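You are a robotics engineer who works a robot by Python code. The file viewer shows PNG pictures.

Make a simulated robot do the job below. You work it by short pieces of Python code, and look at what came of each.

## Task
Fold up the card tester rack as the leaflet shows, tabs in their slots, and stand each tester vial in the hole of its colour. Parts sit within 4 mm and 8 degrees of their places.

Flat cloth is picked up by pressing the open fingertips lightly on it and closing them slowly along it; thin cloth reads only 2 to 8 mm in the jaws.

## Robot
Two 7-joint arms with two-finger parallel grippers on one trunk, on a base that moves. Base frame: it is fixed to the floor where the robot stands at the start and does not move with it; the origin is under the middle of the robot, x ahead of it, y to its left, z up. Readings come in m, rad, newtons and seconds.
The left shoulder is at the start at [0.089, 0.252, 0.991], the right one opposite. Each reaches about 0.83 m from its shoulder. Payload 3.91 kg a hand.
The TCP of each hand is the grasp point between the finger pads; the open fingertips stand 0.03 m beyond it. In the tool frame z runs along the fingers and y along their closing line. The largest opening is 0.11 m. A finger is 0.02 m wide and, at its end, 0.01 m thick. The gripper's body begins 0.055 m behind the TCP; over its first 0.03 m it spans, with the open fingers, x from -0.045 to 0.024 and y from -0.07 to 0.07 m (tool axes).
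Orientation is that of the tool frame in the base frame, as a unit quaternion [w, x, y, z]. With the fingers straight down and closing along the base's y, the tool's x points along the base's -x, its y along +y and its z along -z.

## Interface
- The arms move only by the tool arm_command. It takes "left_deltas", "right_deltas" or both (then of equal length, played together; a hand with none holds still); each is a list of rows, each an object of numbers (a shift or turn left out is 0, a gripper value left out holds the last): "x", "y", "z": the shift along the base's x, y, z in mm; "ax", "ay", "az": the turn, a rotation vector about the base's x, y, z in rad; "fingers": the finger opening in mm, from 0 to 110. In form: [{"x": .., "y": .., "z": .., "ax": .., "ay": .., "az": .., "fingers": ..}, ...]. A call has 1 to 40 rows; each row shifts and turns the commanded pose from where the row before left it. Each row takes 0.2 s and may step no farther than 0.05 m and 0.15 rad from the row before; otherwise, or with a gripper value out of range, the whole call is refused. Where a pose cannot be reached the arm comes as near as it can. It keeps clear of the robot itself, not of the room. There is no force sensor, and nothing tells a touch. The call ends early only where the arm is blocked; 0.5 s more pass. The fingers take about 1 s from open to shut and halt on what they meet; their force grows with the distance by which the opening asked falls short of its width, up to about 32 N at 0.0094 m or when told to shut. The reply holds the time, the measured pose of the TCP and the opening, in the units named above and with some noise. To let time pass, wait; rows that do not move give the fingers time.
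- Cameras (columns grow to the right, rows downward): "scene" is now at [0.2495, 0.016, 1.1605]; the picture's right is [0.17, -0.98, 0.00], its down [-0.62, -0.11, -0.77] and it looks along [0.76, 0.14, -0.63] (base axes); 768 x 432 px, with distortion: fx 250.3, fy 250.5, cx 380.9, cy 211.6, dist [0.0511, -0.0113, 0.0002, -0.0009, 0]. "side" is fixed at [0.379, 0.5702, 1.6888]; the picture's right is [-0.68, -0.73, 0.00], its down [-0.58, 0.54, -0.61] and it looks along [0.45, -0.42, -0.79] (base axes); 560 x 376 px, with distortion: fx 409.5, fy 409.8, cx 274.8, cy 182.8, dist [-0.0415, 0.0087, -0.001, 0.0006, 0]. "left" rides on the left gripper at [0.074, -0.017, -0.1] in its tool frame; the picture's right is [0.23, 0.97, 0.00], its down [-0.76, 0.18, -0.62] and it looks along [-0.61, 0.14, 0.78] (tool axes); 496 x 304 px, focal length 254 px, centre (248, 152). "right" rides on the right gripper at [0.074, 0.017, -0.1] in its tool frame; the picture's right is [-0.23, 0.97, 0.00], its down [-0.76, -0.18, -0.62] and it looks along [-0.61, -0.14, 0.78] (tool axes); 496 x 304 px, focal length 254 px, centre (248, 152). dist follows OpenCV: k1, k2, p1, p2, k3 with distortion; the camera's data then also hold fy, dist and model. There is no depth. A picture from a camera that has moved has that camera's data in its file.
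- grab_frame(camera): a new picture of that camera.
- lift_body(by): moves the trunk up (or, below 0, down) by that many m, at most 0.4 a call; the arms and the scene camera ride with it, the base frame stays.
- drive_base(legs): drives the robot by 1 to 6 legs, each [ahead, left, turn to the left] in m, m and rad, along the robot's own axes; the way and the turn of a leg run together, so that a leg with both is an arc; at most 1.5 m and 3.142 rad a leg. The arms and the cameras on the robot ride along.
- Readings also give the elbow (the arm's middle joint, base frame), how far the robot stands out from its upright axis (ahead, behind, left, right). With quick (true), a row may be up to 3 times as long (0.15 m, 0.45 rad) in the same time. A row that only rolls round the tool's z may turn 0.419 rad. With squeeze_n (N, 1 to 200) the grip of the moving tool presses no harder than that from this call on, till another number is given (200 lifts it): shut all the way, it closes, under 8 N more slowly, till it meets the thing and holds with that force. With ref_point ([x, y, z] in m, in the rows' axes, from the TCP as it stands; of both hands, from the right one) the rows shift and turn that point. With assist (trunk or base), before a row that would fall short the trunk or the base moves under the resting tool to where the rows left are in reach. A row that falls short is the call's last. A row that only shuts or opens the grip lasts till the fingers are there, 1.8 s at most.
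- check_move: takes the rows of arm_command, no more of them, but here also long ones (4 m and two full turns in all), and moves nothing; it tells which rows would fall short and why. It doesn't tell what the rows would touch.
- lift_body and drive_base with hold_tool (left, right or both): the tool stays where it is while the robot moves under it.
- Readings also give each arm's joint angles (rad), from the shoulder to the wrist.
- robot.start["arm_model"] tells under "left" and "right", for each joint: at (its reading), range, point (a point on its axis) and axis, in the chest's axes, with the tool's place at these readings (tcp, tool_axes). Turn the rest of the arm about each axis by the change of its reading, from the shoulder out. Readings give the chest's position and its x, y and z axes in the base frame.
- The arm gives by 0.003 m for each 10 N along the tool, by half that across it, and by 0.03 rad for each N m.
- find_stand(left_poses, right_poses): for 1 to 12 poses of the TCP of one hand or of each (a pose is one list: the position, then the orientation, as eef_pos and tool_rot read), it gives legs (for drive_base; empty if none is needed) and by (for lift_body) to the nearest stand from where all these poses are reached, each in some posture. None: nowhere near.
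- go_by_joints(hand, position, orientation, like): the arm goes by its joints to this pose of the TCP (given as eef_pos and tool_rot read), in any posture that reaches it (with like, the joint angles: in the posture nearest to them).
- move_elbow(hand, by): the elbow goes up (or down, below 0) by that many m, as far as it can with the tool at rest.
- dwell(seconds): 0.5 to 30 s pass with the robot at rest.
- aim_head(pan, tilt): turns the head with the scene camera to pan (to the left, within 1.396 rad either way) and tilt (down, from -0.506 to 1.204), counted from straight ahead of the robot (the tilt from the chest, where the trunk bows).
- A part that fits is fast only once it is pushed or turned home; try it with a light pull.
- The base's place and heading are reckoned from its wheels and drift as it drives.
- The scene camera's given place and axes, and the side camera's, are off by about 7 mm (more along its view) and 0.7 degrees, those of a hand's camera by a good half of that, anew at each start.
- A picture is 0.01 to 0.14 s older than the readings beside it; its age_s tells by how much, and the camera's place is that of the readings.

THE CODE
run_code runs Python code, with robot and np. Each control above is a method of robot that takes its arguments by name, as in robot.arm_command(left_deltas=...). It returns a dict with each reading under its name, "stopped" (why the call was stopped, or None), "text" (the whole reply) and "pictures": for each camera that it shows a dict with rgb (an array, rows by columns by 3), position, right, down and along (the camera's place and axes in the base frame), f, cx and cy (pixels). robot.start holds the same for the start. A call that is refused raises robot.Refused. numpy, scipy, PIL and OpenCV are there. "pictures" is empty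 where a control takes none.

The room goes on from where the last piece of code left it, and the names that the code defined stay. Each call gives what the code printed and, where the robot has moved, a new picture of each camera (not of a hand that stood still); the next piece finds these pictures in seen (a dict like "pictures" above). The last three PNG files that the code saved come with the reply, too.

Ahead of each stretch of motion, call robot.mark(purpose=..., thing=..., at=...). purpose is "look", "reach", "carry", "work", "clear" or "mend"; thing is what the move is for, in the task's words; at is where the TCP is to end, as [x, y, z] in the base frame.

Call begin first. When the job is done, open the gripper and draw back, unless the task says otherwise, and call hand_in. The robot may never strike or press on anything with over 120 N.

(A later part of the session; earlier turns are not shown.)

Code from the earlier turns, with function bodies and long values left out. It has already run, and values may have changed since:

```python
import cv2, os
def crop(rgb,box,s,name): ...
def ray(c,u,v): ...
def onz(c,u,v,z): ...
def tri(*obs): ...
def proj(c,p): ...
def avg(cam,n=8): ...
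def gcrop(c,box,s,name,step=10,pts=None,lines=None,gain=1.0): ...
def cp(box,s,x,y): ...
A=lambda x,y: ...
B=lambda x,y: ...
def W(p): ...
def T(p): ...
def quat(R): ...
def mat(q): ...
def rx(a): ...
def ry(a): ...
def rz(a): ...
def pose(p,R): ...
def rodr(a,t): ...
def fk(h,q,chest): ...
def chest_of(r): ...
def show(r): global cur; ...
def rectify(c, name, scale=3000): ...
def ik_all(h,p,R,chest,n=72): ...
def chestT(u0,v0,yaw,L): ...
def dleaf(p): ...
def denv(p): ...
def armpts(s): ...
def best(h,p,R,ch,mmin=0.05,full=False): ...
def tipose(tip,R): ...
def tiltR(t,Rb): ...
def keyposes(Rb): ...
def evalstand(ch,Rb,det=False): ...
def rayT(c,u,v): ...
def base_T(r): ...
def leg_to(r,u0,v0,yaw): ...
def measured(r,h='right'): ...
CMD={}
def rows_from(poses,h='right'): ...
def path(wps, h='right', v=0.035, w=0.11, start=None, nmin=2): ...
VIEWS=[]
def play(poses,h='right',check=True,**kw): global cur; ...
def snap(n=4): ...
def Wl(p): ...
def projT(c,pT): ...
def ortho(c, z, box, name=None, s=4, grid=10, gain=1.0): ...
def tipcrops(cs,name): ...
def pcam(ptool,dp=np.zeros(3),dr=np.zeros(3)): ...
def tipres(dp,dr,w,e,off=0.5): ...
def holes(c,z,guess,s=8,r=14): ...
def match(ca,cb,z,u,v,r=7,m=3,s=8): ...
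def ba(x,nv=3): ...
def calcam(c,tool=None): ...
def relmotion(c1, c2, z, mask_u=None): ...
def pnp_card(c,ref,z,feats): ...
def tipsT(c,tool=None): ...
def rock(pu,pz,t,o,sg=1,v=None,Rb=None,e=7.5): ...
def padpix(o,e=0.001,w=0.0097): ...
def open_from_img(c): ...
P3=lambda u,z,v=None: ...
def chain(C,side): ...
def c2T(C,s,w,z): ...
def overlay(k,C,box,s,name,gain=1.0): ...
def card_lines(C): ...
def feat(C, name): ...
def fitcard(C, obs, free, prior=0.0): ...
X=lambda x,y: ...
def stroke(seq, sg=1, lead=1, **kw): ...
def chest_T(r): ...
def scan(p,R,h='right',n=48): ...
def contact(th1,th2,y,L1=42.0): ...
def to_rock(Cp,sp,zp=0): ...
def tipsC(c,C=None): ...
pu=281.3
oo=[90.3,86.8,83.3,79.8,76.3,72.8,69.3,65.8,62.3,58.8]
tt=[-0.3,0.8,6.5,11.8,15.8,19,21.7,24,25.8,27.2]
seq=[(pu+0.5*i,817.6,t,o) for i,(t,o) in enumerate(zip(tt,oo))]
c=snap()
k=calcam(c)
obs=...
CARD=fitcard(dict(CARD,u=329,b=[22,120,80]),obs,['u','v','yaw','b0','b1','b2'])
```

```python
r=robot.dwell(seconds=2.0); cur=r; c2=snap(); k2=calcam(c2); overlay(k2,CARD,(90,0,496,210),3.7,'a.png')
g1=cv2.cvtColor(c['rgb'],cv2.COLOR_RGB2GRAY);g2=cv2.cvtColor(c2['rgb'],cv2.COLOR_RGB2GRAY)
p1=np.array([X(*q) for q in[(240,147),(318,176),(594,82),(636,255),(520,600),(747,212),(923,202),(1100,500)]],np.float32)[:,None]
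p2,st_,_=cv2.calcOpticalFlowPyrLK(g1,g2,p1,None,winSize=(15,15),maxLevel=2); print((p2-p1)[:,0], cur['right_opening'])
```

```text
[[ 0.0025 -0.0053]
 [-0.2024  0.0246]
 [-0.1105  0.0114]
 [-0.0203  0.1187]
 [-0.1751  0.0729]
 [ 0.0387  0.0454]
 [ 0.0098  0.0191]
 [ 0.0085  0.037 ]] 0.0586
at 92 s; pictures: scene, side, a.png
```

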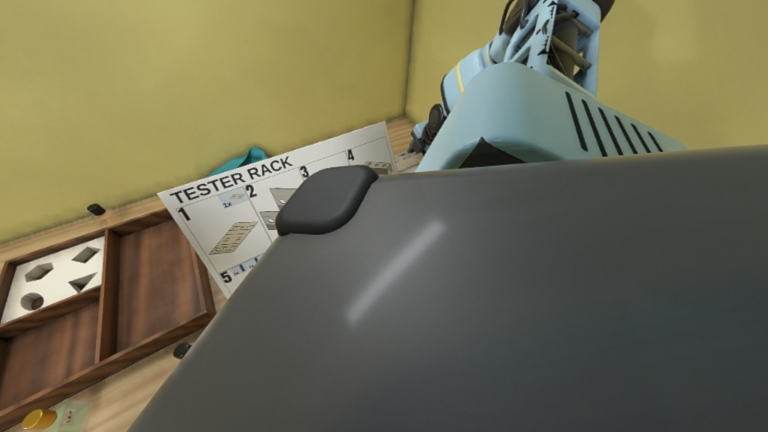

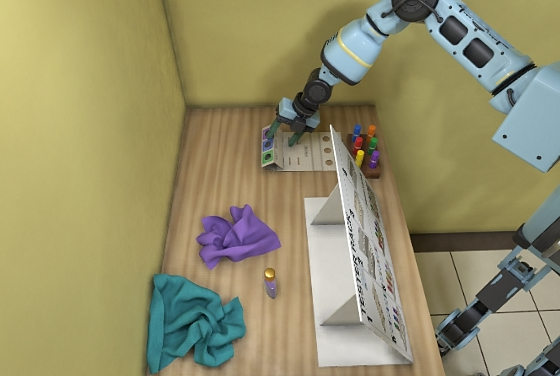

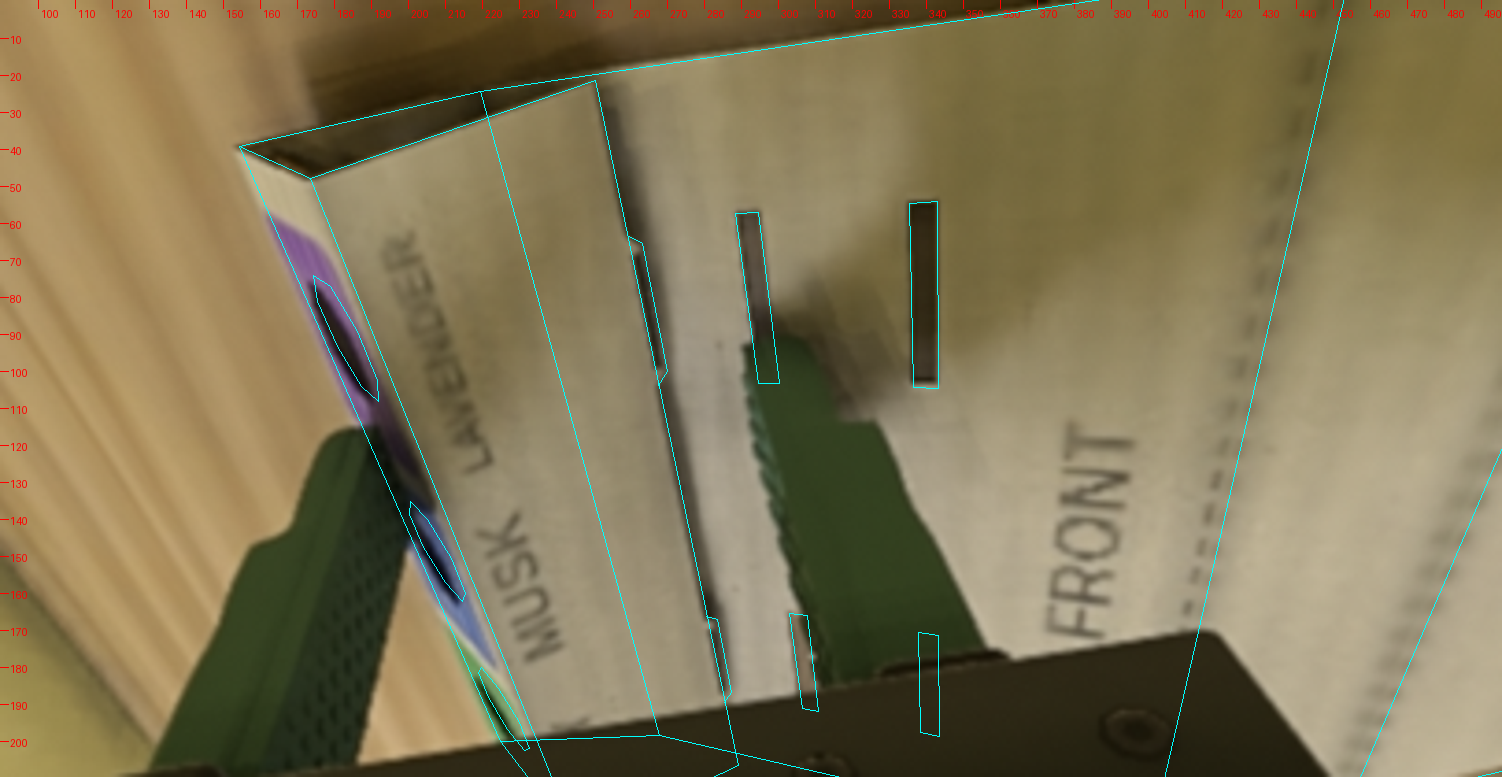

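```python
import inspect
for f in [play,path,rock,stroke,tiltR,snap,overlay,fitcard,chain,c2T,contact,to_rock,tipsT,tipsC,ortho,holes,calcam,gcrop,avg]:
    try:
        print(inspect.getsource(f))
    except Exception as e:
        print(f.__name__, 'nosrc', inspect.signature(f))
print(CARD)
print(CMD)
import time
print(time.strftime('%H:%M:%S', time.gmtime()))
k=snap()
overlay(len(VIEWS)-1,CARD,(90,0,496,210),3.7,'a.png')
```

```text
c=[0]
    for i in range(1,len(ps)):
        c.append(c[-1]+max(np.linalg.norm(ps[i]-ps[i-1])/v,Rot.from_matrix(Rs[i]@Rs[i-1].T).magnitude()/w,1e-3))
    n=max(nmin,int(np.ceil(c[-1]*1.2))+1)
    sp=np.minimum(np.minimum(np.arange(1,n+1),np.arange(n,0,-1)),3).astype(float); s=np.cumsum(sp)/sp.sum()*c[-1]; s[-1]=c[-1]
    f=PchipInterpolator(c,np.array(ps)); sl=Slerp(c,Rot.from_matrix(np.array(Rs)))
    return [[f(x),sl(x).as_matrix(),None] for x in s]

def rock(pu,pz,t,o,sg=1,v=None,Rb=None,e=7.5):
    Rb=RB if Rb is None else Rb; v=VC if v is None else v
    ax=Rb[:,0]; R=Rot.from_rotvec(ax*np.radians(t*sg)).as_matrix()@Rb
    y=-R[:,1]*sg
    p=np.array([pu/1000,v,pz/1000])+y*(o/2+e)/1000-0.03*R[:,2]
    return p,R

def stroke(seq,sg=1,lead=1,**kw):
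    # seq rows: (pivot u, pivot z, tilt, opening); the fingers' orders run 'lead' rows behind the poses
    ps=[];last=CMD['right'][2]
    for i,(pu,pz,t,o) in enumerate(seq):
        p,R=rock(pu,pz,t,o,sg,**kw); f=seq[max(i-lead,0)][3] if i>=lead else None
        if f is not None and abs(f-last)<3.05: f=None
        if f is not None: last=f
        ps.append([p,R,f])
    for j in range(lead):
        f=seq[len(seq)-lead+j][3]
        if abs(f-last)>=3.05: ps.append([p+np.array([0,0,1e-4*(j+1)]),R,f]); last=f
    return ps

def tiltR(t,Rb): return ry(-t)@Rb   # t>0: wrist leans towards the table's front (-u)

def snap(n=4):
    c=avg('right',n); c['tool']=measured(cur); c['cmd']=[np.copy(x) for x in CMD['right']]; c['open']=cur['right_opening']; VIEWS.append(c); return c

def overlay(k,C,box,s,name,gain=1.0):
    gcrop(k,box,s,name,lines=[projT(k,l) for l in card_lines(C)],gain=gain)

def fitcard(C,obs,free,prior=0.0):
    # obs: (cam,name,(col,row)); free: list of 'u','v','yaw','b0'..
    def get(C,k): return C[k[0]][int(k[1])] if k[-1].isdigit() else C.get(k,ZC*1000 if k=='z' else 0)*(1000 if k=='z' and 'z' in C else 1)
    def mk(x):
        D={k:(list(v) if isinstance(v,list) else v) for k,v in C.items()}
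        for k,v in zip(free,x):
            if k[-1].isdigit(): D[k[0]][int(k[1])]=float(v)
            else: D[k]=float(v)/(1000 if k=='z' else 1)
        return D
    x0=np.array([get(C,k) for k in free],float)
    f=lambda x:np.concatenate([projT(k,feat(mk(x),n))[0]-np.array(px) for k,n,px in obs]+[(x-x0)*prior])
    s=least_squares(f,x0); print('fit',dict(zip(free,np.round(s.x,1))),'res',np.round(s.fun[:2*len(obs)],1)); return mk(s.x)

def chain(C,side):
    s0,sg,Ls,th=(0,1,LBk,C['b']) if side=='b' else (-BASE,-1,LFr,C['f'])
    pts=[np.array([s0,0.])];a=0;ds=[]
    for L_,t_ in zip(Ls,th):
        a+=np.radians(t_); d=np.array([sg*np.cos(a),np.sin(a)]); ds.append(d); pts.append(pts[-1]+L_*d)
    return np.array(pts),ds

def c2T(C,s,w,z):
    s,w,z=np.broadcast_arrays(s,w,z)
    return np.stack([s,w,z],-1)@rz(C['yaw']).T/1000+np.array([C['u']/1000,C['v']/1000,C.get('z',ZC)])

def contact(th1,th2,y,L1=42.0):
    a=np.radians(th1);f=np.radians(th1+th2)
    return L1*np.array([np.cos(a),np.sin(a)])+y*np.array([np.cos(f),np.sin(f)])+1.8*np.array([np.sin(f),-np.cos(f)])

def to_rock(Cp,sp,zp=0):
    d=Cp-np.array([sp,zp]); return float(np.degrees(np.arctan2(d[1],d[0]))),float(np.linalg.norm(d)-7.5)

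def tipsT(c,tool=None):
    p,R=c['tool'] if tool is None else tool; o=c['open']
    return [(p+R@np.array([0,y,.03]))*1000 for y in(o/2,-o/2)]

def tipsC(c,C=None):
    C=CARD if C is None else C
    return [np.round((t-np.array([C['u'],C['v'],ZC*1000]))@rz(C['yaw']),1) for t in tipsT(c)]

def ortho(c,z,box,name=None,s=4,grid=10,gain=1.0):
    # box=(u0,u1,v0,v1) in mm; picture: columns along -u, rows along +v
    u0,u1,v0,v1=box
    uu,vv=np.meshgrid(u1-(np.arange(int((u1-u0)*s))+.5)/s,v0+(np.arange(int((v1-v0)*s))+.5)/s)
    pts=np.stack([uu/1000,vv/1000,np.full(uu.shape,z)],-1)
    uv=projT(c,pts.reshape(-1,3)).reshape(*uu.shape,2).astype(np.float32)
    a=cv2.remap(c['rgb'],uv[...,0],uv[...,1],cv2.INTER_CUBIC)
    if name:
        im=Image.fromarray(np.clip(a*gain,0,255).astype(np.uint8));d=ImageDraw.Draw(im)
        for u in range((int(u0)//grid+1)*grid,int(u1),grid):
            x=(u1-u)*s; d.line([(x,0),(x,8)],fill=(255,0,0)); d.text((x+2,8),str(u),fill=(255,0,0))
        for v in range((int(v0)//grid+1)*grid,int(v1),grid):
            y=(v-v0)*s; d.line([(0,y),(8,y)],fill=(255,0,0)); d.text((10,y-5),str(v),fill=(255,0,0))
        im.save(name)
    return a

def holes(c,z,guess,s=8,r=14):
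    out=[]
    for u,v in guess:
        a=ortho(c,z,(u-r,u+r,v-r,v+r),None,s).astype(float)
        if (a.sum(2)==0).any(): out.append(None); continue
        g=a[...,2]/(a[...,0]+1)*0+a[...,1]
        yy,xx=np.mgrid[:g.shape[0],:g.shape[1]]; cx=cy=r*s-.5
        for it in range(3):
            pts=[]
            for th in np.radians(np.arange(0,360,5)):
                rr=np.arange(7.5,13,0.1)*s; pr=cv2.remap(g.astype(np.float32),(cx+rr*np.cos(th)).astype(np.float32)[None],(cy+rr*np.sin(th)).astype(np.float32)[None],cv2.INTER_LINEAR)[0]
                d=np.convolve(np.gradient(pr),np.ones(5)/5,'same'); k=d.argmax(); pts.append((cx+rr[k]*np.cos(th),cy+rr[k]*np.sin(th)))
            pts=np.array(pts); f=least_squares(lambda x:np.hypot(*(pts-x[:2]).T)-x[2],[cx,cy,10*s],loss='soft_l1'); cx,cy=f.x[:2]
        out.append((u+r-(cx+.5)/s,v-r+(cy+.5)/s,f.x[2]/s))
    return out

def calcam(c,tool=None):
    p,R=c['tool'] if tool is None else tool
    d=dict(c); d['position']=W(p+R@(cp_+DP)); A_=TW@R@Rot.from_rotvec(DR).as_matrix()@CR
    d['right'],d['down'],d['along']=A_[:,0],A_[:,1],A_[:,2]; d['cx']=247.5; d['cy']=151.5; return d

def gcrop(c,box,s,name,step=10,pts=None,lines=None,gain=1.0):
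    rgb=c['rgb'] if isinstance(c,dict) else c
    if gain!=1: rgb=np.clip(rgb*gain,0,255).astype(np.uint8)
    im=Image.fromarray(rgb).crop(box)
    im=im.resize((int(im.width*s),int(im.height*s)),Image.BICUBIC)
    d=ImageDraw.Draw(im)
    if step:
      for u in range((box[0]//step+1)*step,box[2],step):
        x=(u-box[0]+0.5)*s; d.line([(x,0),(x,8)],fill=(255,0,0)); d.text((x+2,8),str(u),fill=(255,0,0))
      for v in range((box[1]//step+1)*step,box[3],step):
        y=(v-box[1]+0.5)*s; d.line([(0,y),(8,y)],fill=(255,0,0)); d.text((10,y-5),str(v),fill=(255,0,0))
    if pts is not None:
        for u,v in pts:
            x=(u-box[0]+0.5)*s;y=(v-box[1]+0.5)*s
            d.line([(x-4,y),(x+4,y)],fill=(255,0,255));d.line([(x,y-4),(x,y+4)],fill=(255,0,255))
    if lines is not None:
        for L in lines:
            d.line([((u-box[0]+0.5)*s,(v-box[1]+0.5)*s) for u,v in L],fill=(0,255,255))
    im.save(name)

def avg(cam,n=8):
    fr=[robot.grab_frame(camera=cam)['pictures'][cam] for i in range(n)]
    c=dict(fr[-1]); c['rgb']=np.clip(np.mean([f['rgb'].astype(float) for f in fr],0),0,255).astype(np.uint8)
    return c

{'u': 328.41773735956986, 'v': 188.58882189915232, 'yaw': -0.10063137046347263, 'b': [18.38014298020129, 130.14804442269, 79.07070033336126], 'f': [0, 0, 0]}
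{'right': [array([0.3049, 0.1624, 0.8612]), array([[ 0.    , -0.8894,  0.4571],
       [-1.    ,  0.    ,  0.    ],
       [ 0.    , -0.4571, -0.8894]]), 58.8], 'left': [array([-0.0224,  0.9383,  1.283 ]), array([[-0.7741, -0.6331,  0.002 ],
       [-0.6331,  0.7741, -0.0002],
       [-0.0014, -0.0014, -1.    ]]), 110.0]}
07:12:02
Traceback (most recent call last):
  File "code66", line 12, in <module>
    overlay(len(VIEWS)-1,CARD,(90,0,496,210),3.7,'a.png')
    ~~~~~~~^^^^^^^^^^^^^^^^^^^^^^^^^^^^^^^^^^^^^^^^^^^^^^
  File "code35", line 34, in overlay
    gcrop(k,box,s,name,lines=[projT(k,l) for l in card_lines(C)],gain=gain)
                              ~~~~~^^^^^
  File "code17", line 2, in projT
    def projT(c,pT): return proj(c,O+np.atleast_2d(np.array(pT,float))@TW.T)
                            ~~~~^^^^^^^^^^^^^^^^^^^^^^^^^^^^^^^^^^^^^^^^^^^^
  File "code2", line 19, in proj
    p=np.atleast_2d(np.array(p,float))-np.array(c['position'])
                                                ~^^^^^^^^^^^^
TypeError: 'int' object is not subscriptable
at 92 s; pictures: none, as the robot has not moved
```

```python
k=calcam(VIEWS[-1])
overlay(k,CARD,(90,0,496,210),3.7,'a.png')
gcrop(k,(0,0,496,304),2.5,'b.png',step=20)
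sd=avg('side',6)
gcrop(sd,(230,90,390,190),7,'c.png')
print(tipsC(k))
```

```text
[array([-36. , -24.2,   3. ]), array([ 16.2, -24.3,  29.6])]
at 92 s; pictures: a.png, b.png, c.png
```

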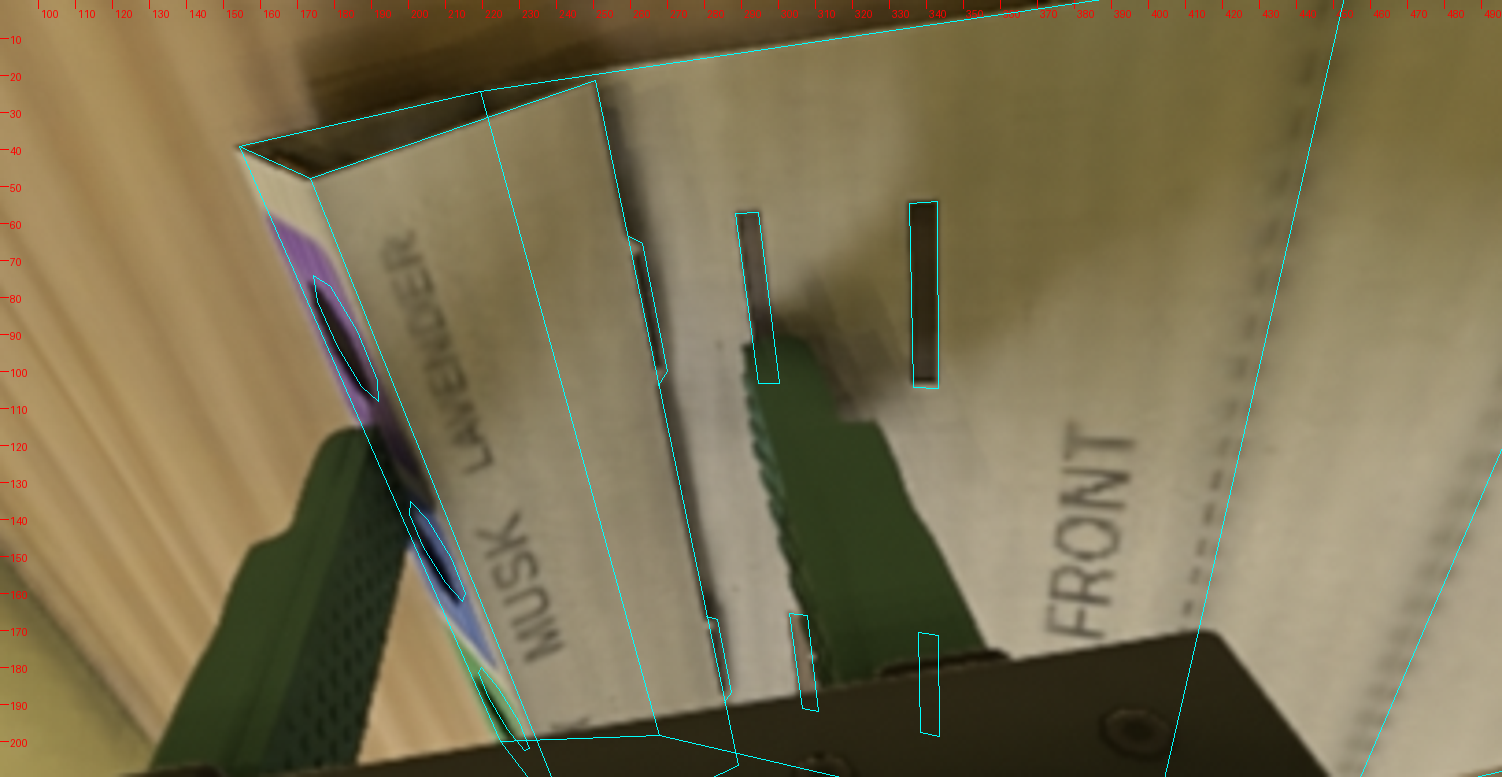

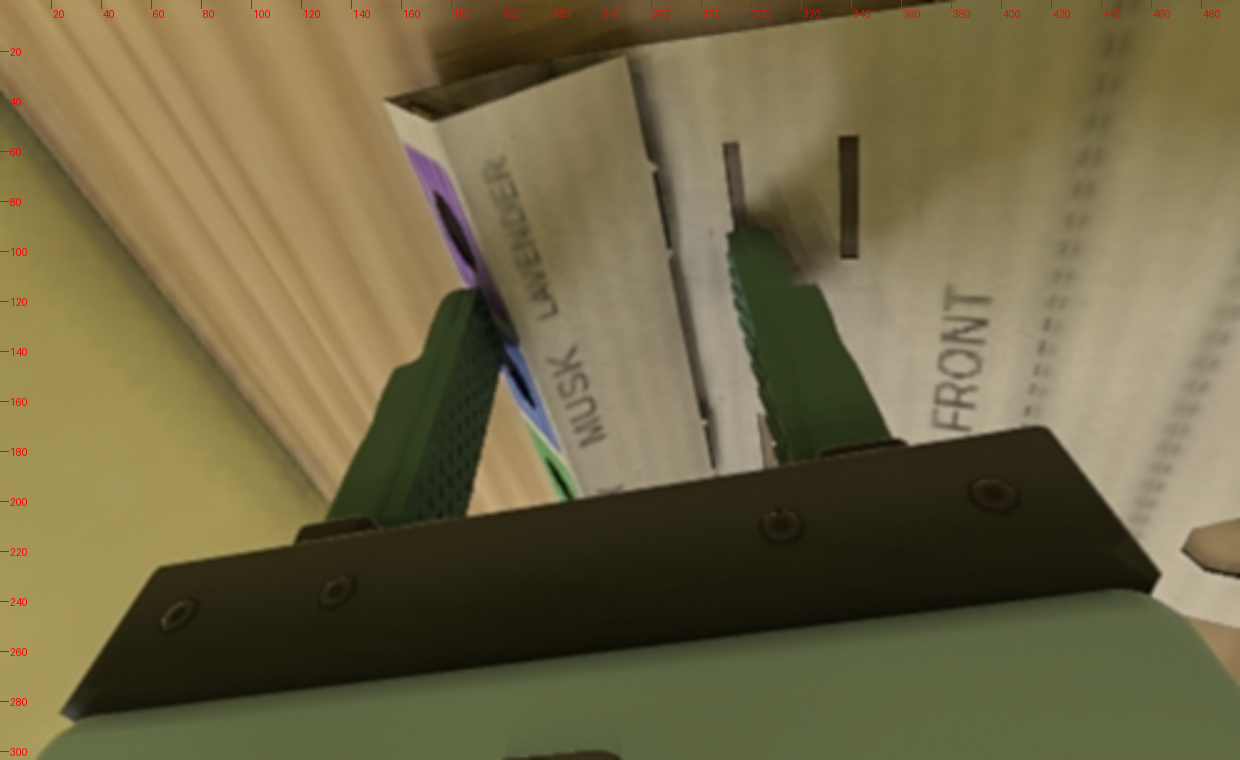

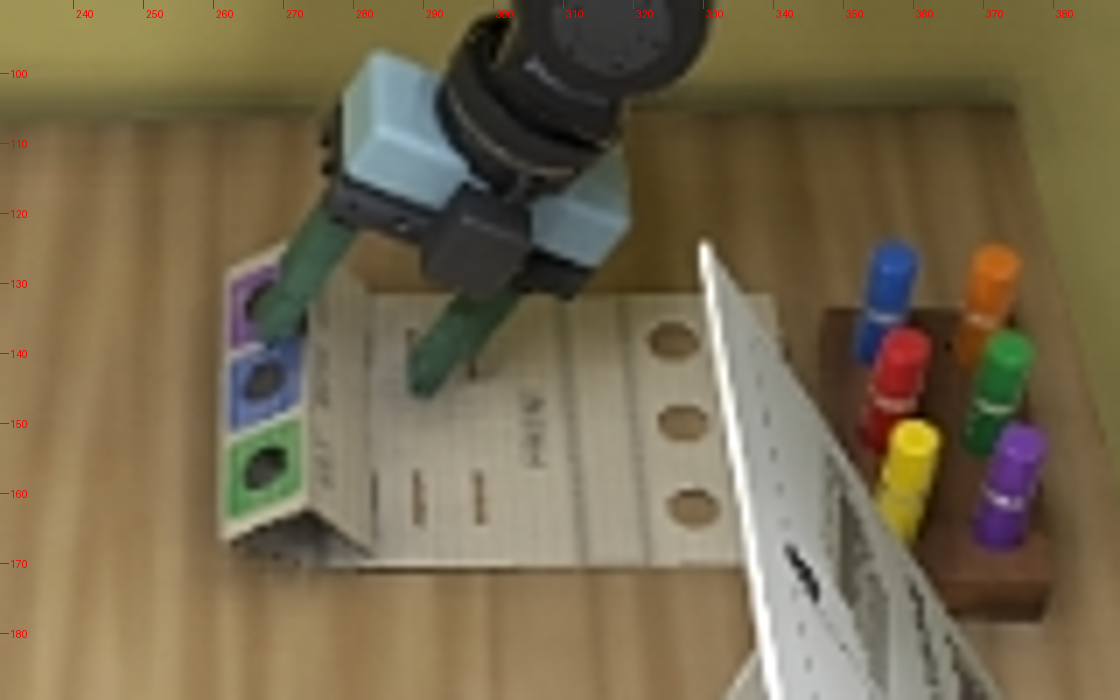

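```python
pu=285.8
seq=[(pu,817.6,28.3,62.5),(pu,817.6,29.5,67),(pu,817.8,30.2,72.5),(pu,818,30.2,79),(pu+1,818.2,29.5,86),(pu+3,818.2,28,93),(pu+6,818.2,26,100),(pu+10,818.2,23,106),(pu+14,818.2,19,110),(pu+18,818.2,15,110),(pu+21,818.2,11.5,110),(pu+22,818.2,10,110)]
ps=stroke(seq)
robot.mark(purpose='work',thing='card tester rack: let the back flap spring back and slide the card back',at=Wl(ps[-1][0]))
r=play(ps)
k=calcam(snap())
C=dict(CARD);C['u']+=20;C['b']=[18,68,80]
overlay(k,C,(90,0,496,210),3.7,'a.png')
sd=avg('side',6)
gcrop(sd,(230,90,390,190),7,'c.png')
print(tipsC(k,C))
```

```text
t 94.2 stop None cmd [364.1 162.4 858.6] err mm [-1.6  1.4  2.6] rot err [-0.0027  0.0154  0.0003] open 109.9 / 110
   elbow [0.0777 0.2159 1.2096] q [ 0.49  1.69 -0.96  1.05  2.2  -0.8  -1.68] chest [-0.3211  0.6476  1.2007] base [-0.3426  0.6295 39.0782]
   EXTRA ["right joints allow a turn about the tool's z of: [4.887, -1.222]"]
[array([-35.3, -25. ,   0.7]), array([ 73.2, -24.7,  18.1])]
at 94 s; pictures: scene, right, side, a.png, c.png
```

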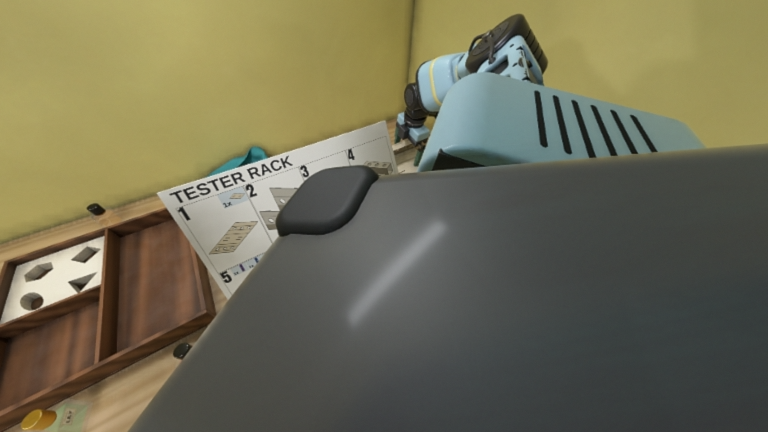

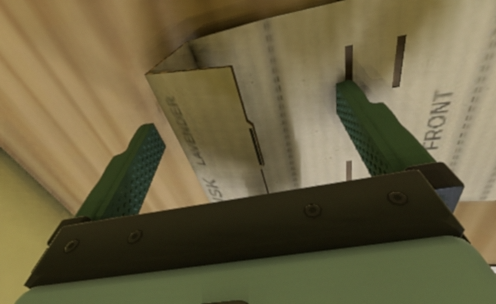

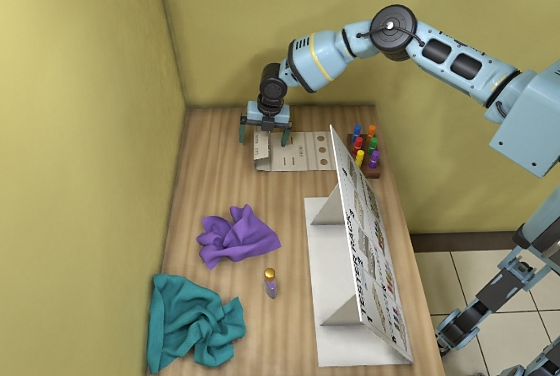

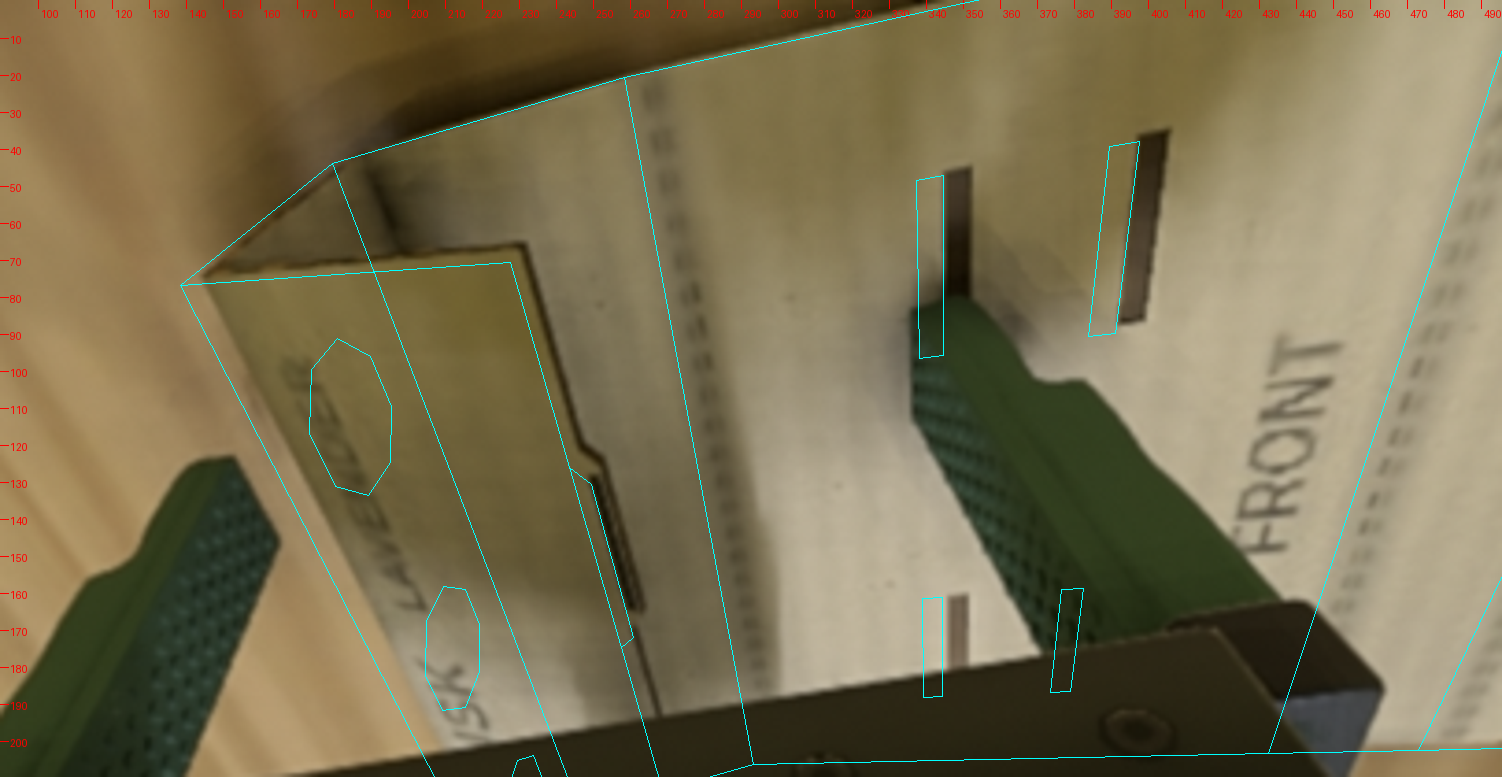

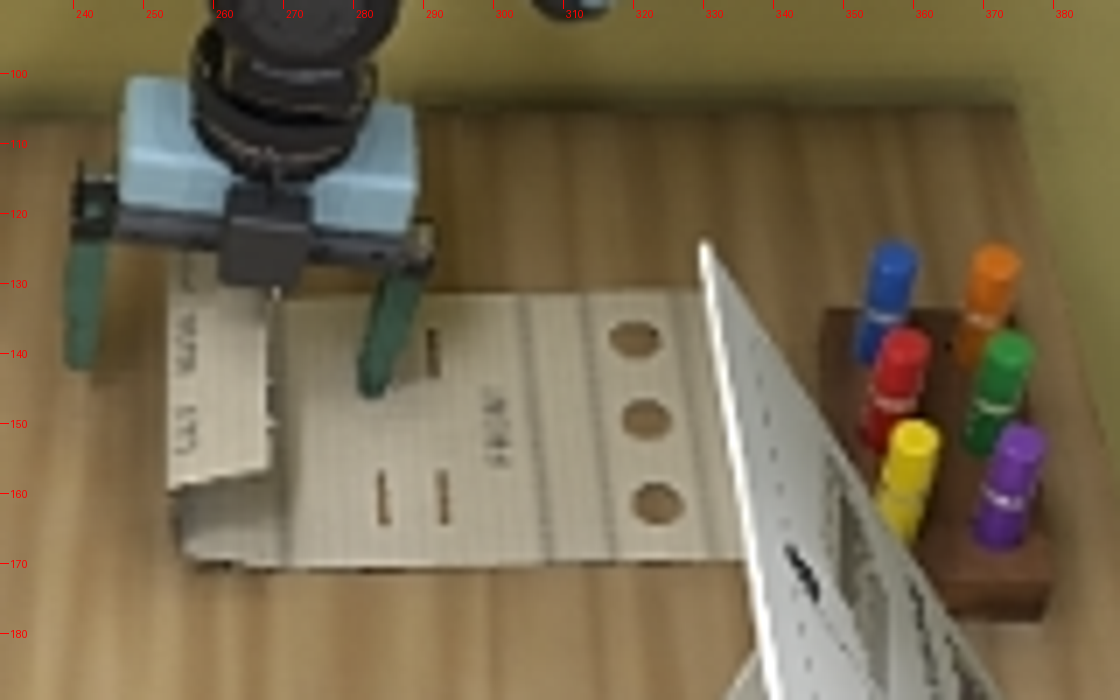

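```python
obs=[(k,('b','slot',-53.7),X(957,169)),(k,('f','slot',-53.7),X(1155,132)),(k,('f','slot',-25.7),X(1131,322)),(k,('b','slot',25.7),X(957,596)),
(k,('b',2,-74.7),X(204,274)),(k,('b',3,-74.7),X(524,244))]
C=fitcard(C,obs,['u','v','yaw','b0','b1','b2'])
overlay(k,C,(90,0,496,210),3.7,'a.png',gain=1.3)
gcrop(k,(130,10,260,110),10,'b.png',gain=1.8)
print(chain(C,'b')[0], tipsC(k,C))
```

```text
fit {'u': np.float64(344.2), 'v': np.float64(188.5), 'yaw': np.float64(0.7), 'b0': np.float64(12.5), 'b1': np.float64(71.2), 'b2': np.float64(82.0)} res [-0.  -0.1 -0.2 -0.3  0.1  0.9  0.2 -0.6 -0.  -0.   0.   0. ]
[[ 0.      0.    ]
 [41.0115  9.0587]
 [45.3523 48.3194]
 [ 5.4252 58.4815]] [array([-31.4, -24.4,   0.7]), array([ 77.1, -25.6,  18.1])]
at 94 s; pictures: a.png, b.png
```

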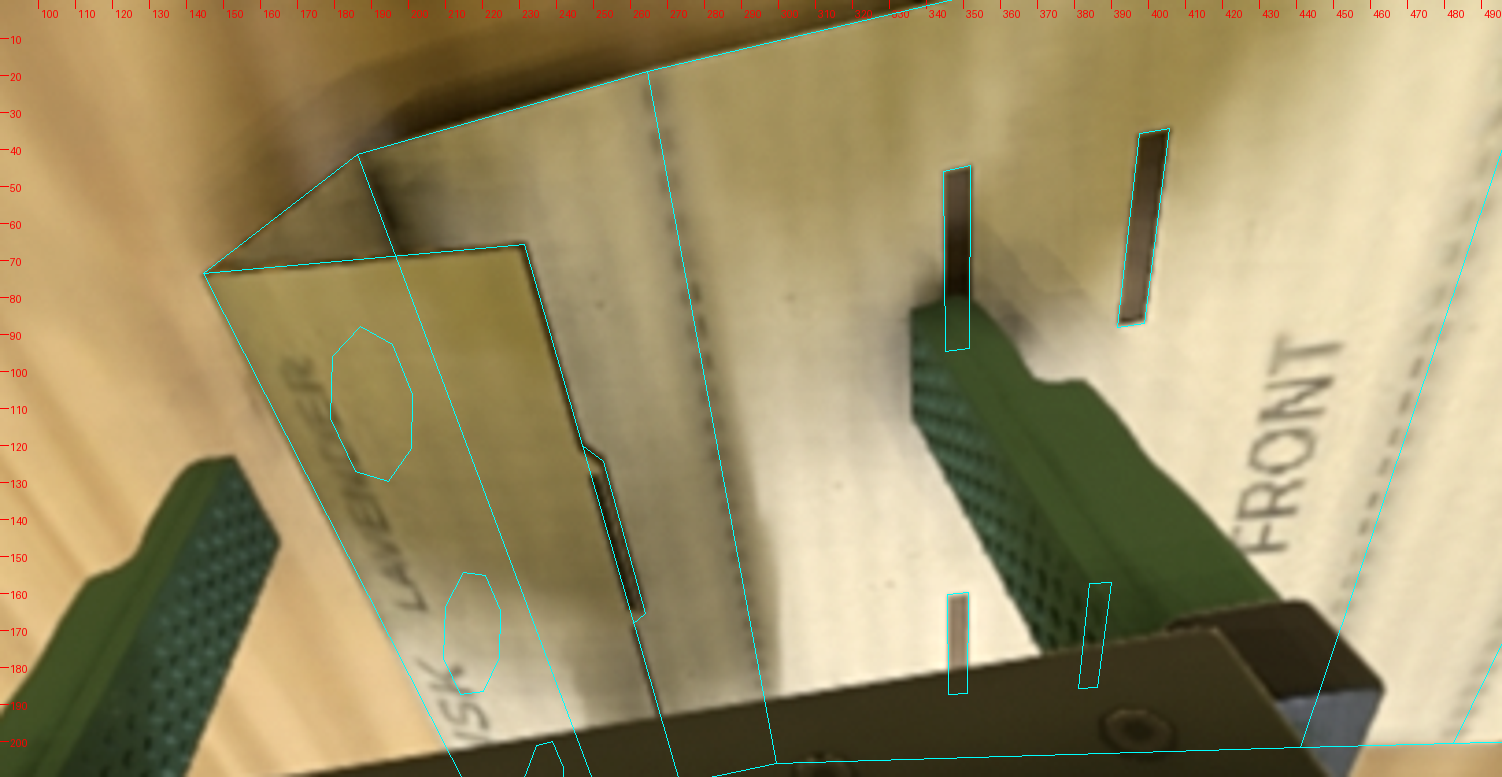

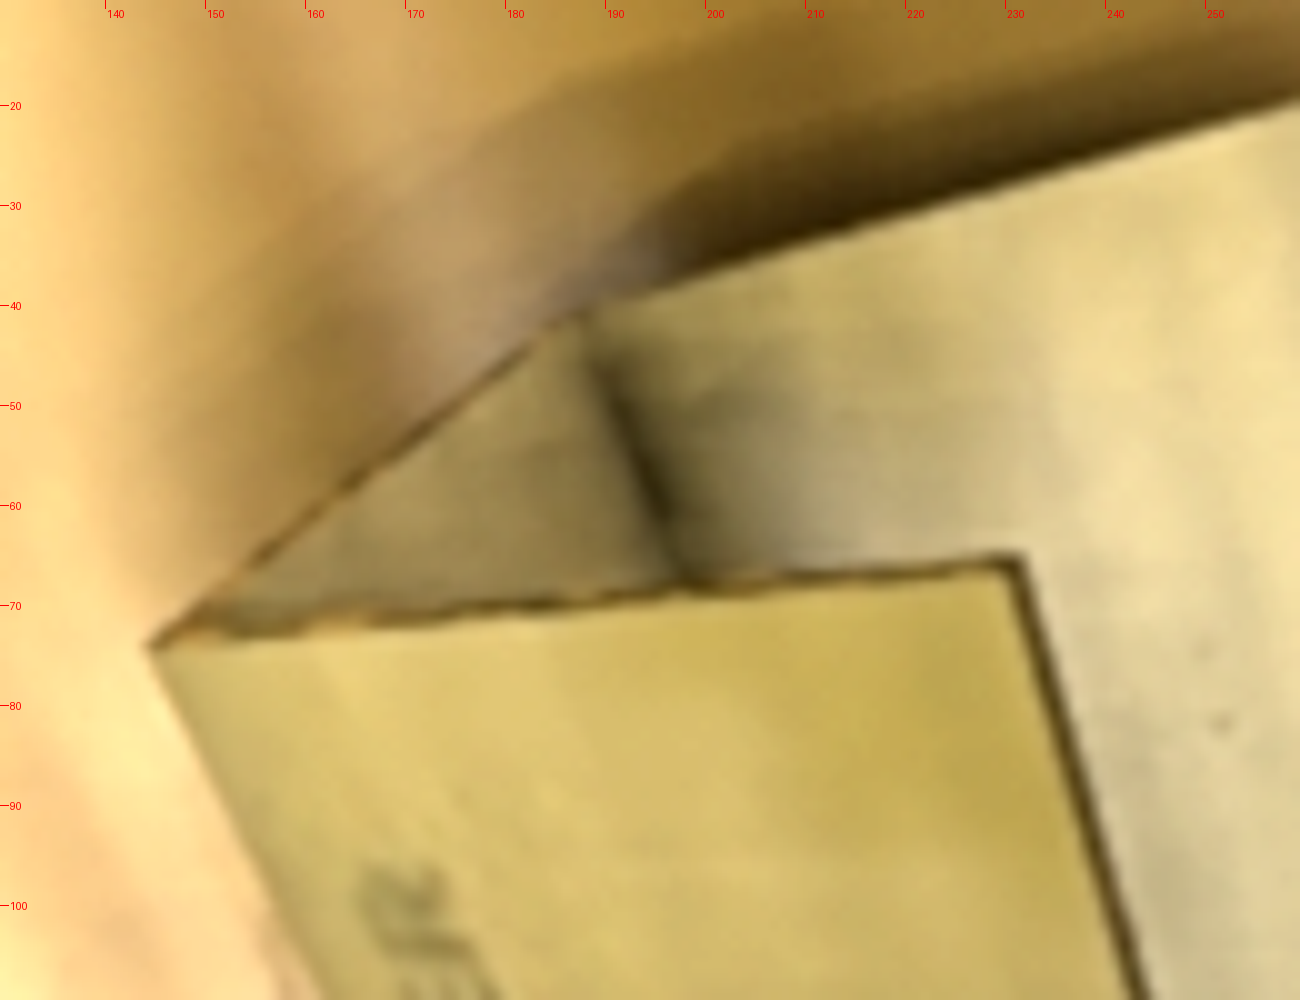

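```python
CARD=C
pu=CARD['u']-61
seq=[(307.8,822,9.5,110),(305,826,8.5,110),(297,827,6,110),(289,826,3.3,110),(pu+1,823.5,1.6,106),(pu,820,1.1,106),(pu,817.6,1,106),
(pu,817.6,1,102.5),(pu,817.6,1,99),(pu,817.6,1,95.5),(pu,817.6,2.2,92),(pu,817.6,7.5,88.5),(pu,817.6,13,85),(pu,817.6,17.2,81.5),(pu,817.6,20.5,78),(pu,817.6,23.3,74.5),(pu,817.6,25.7,71),(pu,817.6,27.8,67.5),(pu,817.6,29.7,64)]
ps=stroke(seq)
robot.mark(purpose='work',thing='card tester rack: fold the back wall up',at=Wl(ps[-1][0]))
r=play(ps,squeeze_n=16)
k=calcam(snap())
C=dict(CARD);C['b']=[88,71,82]
overlay(k,C,(90,0,496,210),3.7,'a.png')
sd=avg('side',6)
gcrop(sd,(230,90,390,190),7,'c.png')
print(tipsC(k,C))
```

```text
t 98.5 stop None cmd [302.7 162.4 863.3] err mm [1.3 1.7 5.3] rot err [-0.0021 -0.0102 -0.0069] open 63.6 / 64
   elbow [0.0305 0.1944 1.2822] q [ 0.74  1.95 -1.51  1.58  2.45 -0.04 -1.82] chest [-0.3211  0.6477  1.2007] base [-0.3426  0.6295 39.0782]
   EXTRA ["right joints allow a turn about the tool's z of: [5.236, -1.745]"]
[array([-52.8, -23.7,   4.5]), array([  2.1, -24.7,  36.5])]
at 99 s; pictures: scene, right, side, a.png, c.png
```

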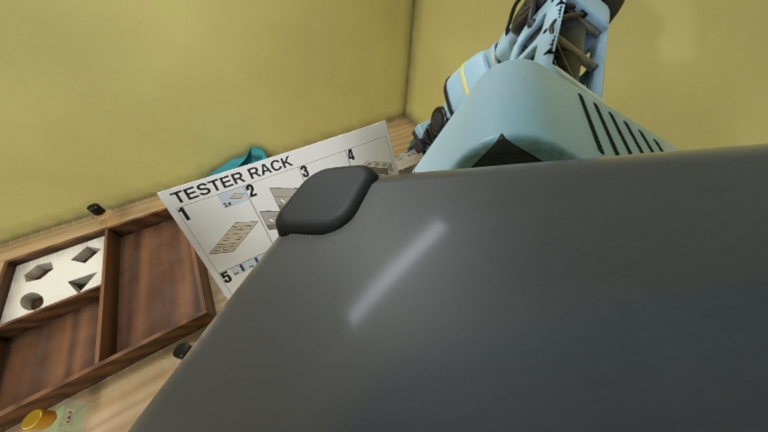

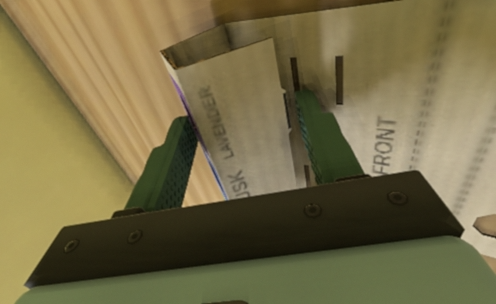

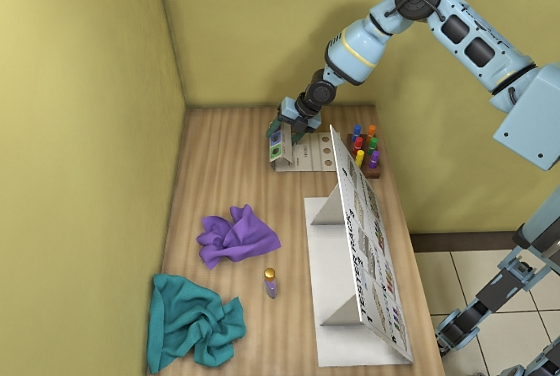

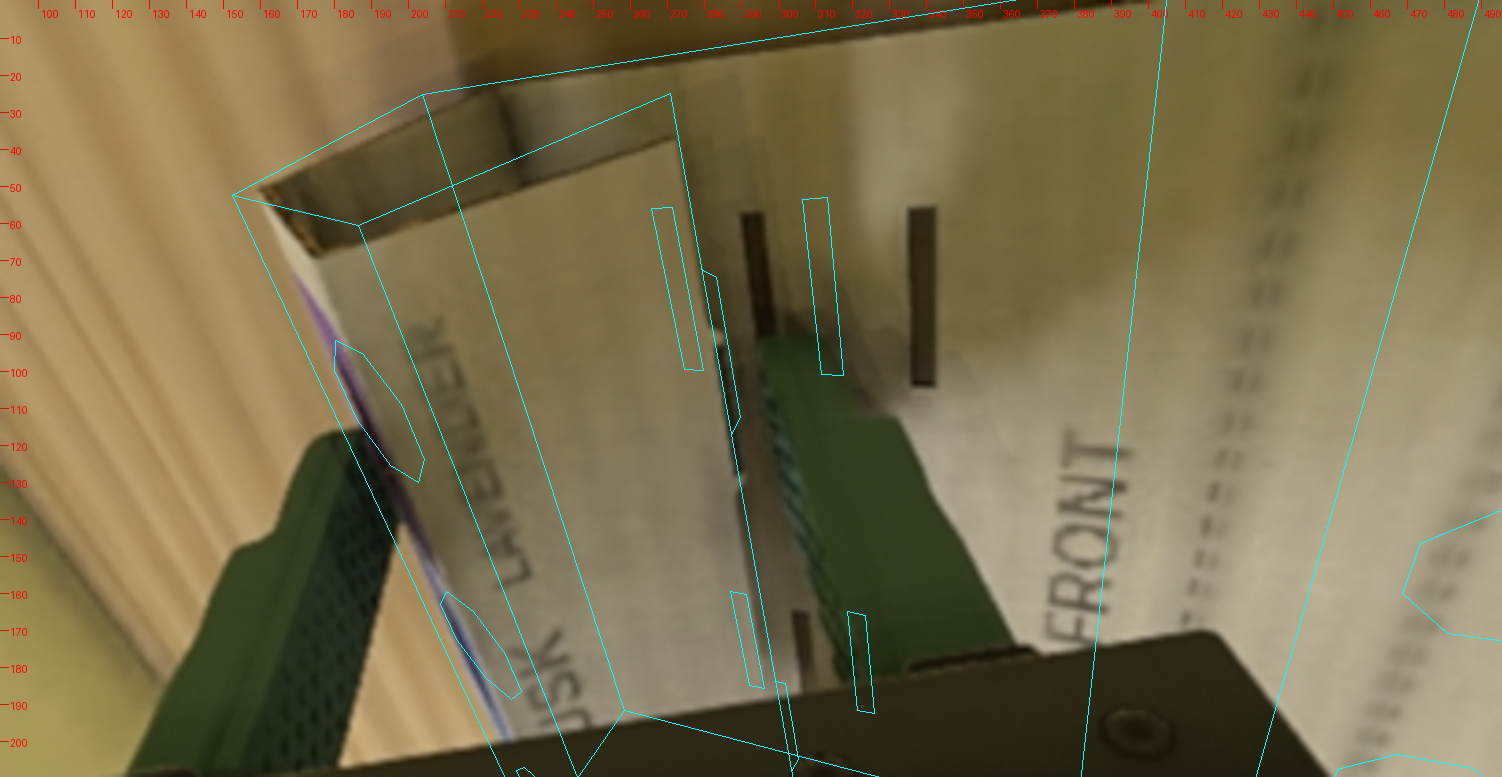

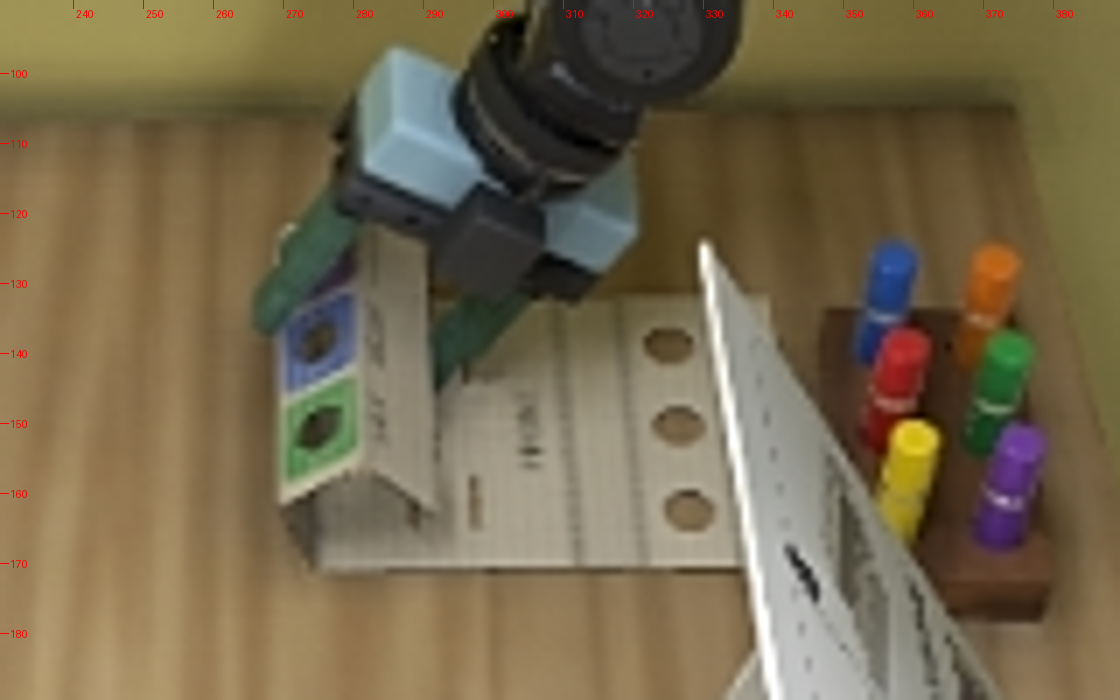

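```python
obs=[(k,('b','slot',-53.7),X(752,213)),(k,('f','slot',-53.7),X(922,208)),(k,('f','slot',-25.7),X(924,387)),(k,('b','slot',25.7),X(800,612)),
(k,('b',1,-74.7),X(259,187)),(k,('b',2,-74.7),X(316,260)),(k,('b',3,-74.7),X(675,138))]
C=fitcard(C,obs,['u','v','yaw','b0','b1','b2'])
overlay(k,C,(90,0,496,210),3.7,'a.png',gain=1.3)
print(chain(C,'b')[0], tipsC(k,C))
```

```text
fit {'u': np.float64(330.8), 'v': np.float64(188.8), 'yaw': np.float64(-0.7), 'b0': np.float64(71.0), 'b1': np.float64(74.3), 'b2': np.float64(83.2)} res [ 0.  -0.1  0.3 -0.2  0.   0.9 -0.3 -0.8  0.   0.7 -0.3 -0.1  0.2 -0.4]
[[  0.       0.    ]
 [ 13.7077  39.7001]
 [-18.7429  62.2213]
 [-46.0951  31.4106]] [array([-38.9, -25.2,   4.5]), array([ 16.1, -24.9,  36.5])]
at 99 s; pictures: a.png
```

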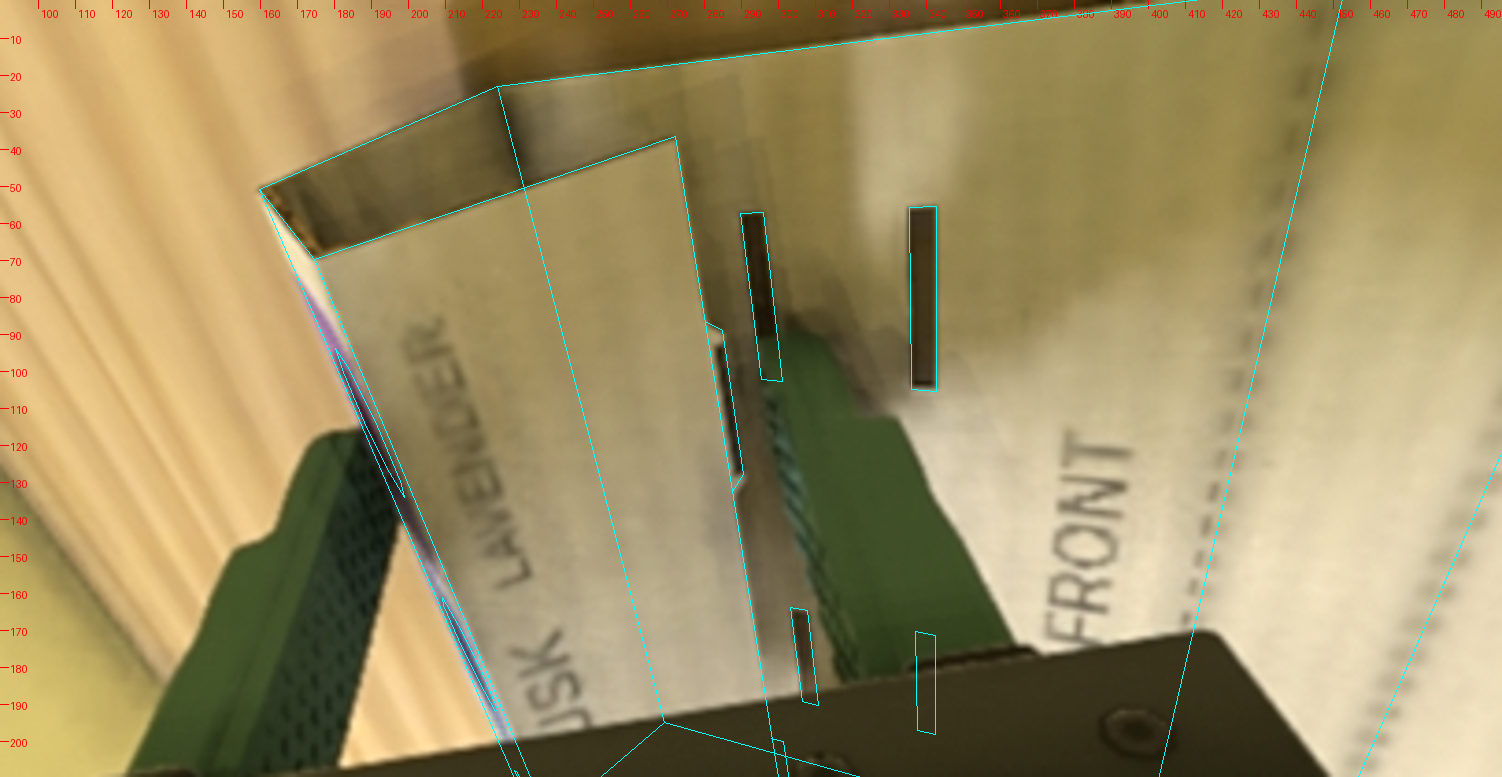

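```python
CARD=C
seq=[(pu,817.6,32,64),(pu,817.6,35,64),(pu,817.6,38.5,60.9),(pu,817.6,42,60.9),(pu,817.6,45.3,57.8),(pu,817.6,47.5,57.8),(pu,817.6,47.9,54.7)]
ps=stroke(seq)
robot.mark(purpose='work',thing='card tester rack: fold the back top over',at=Wl(ps[-1][0]))
r=play(ps,squeeze_n=16)
k=calcam(snap())
C=dict(CARD);C['b']=[77,84,83]
overlay(k,C,(90,0,496,210),3.7,'a.png',gain=1.3)
sd=avg('side',6)
gcrop(sd,(230,90,390,190),7,'c.png')
print(tipsC(k,C))
```

```text
t 100.8 stop None cmd [284.3 162.4 863.7] err mm [0.7 1.6 5.3] rot err [ 0.0022 -0.0111 -0.0071] open 53.8 / 54.7
   elbow [-0.0106  0.1666  1.2615] q [ 1.12  1.98 -1.91  1.72  2.26  0.38 -1.78] chest [-0.3212  0.6477  1.2011] base [-0.3426  0.6295 39.0782]
   EXTRA ["right joints allow a turn about the tool's z of: [5.585, -1.571]"]
[array([-40.8, -25.3,   6.8]), array([ -5.2, -25.2,  47.1])]
at 101 s; pictures: scene, right, side, a.png, c.png
```

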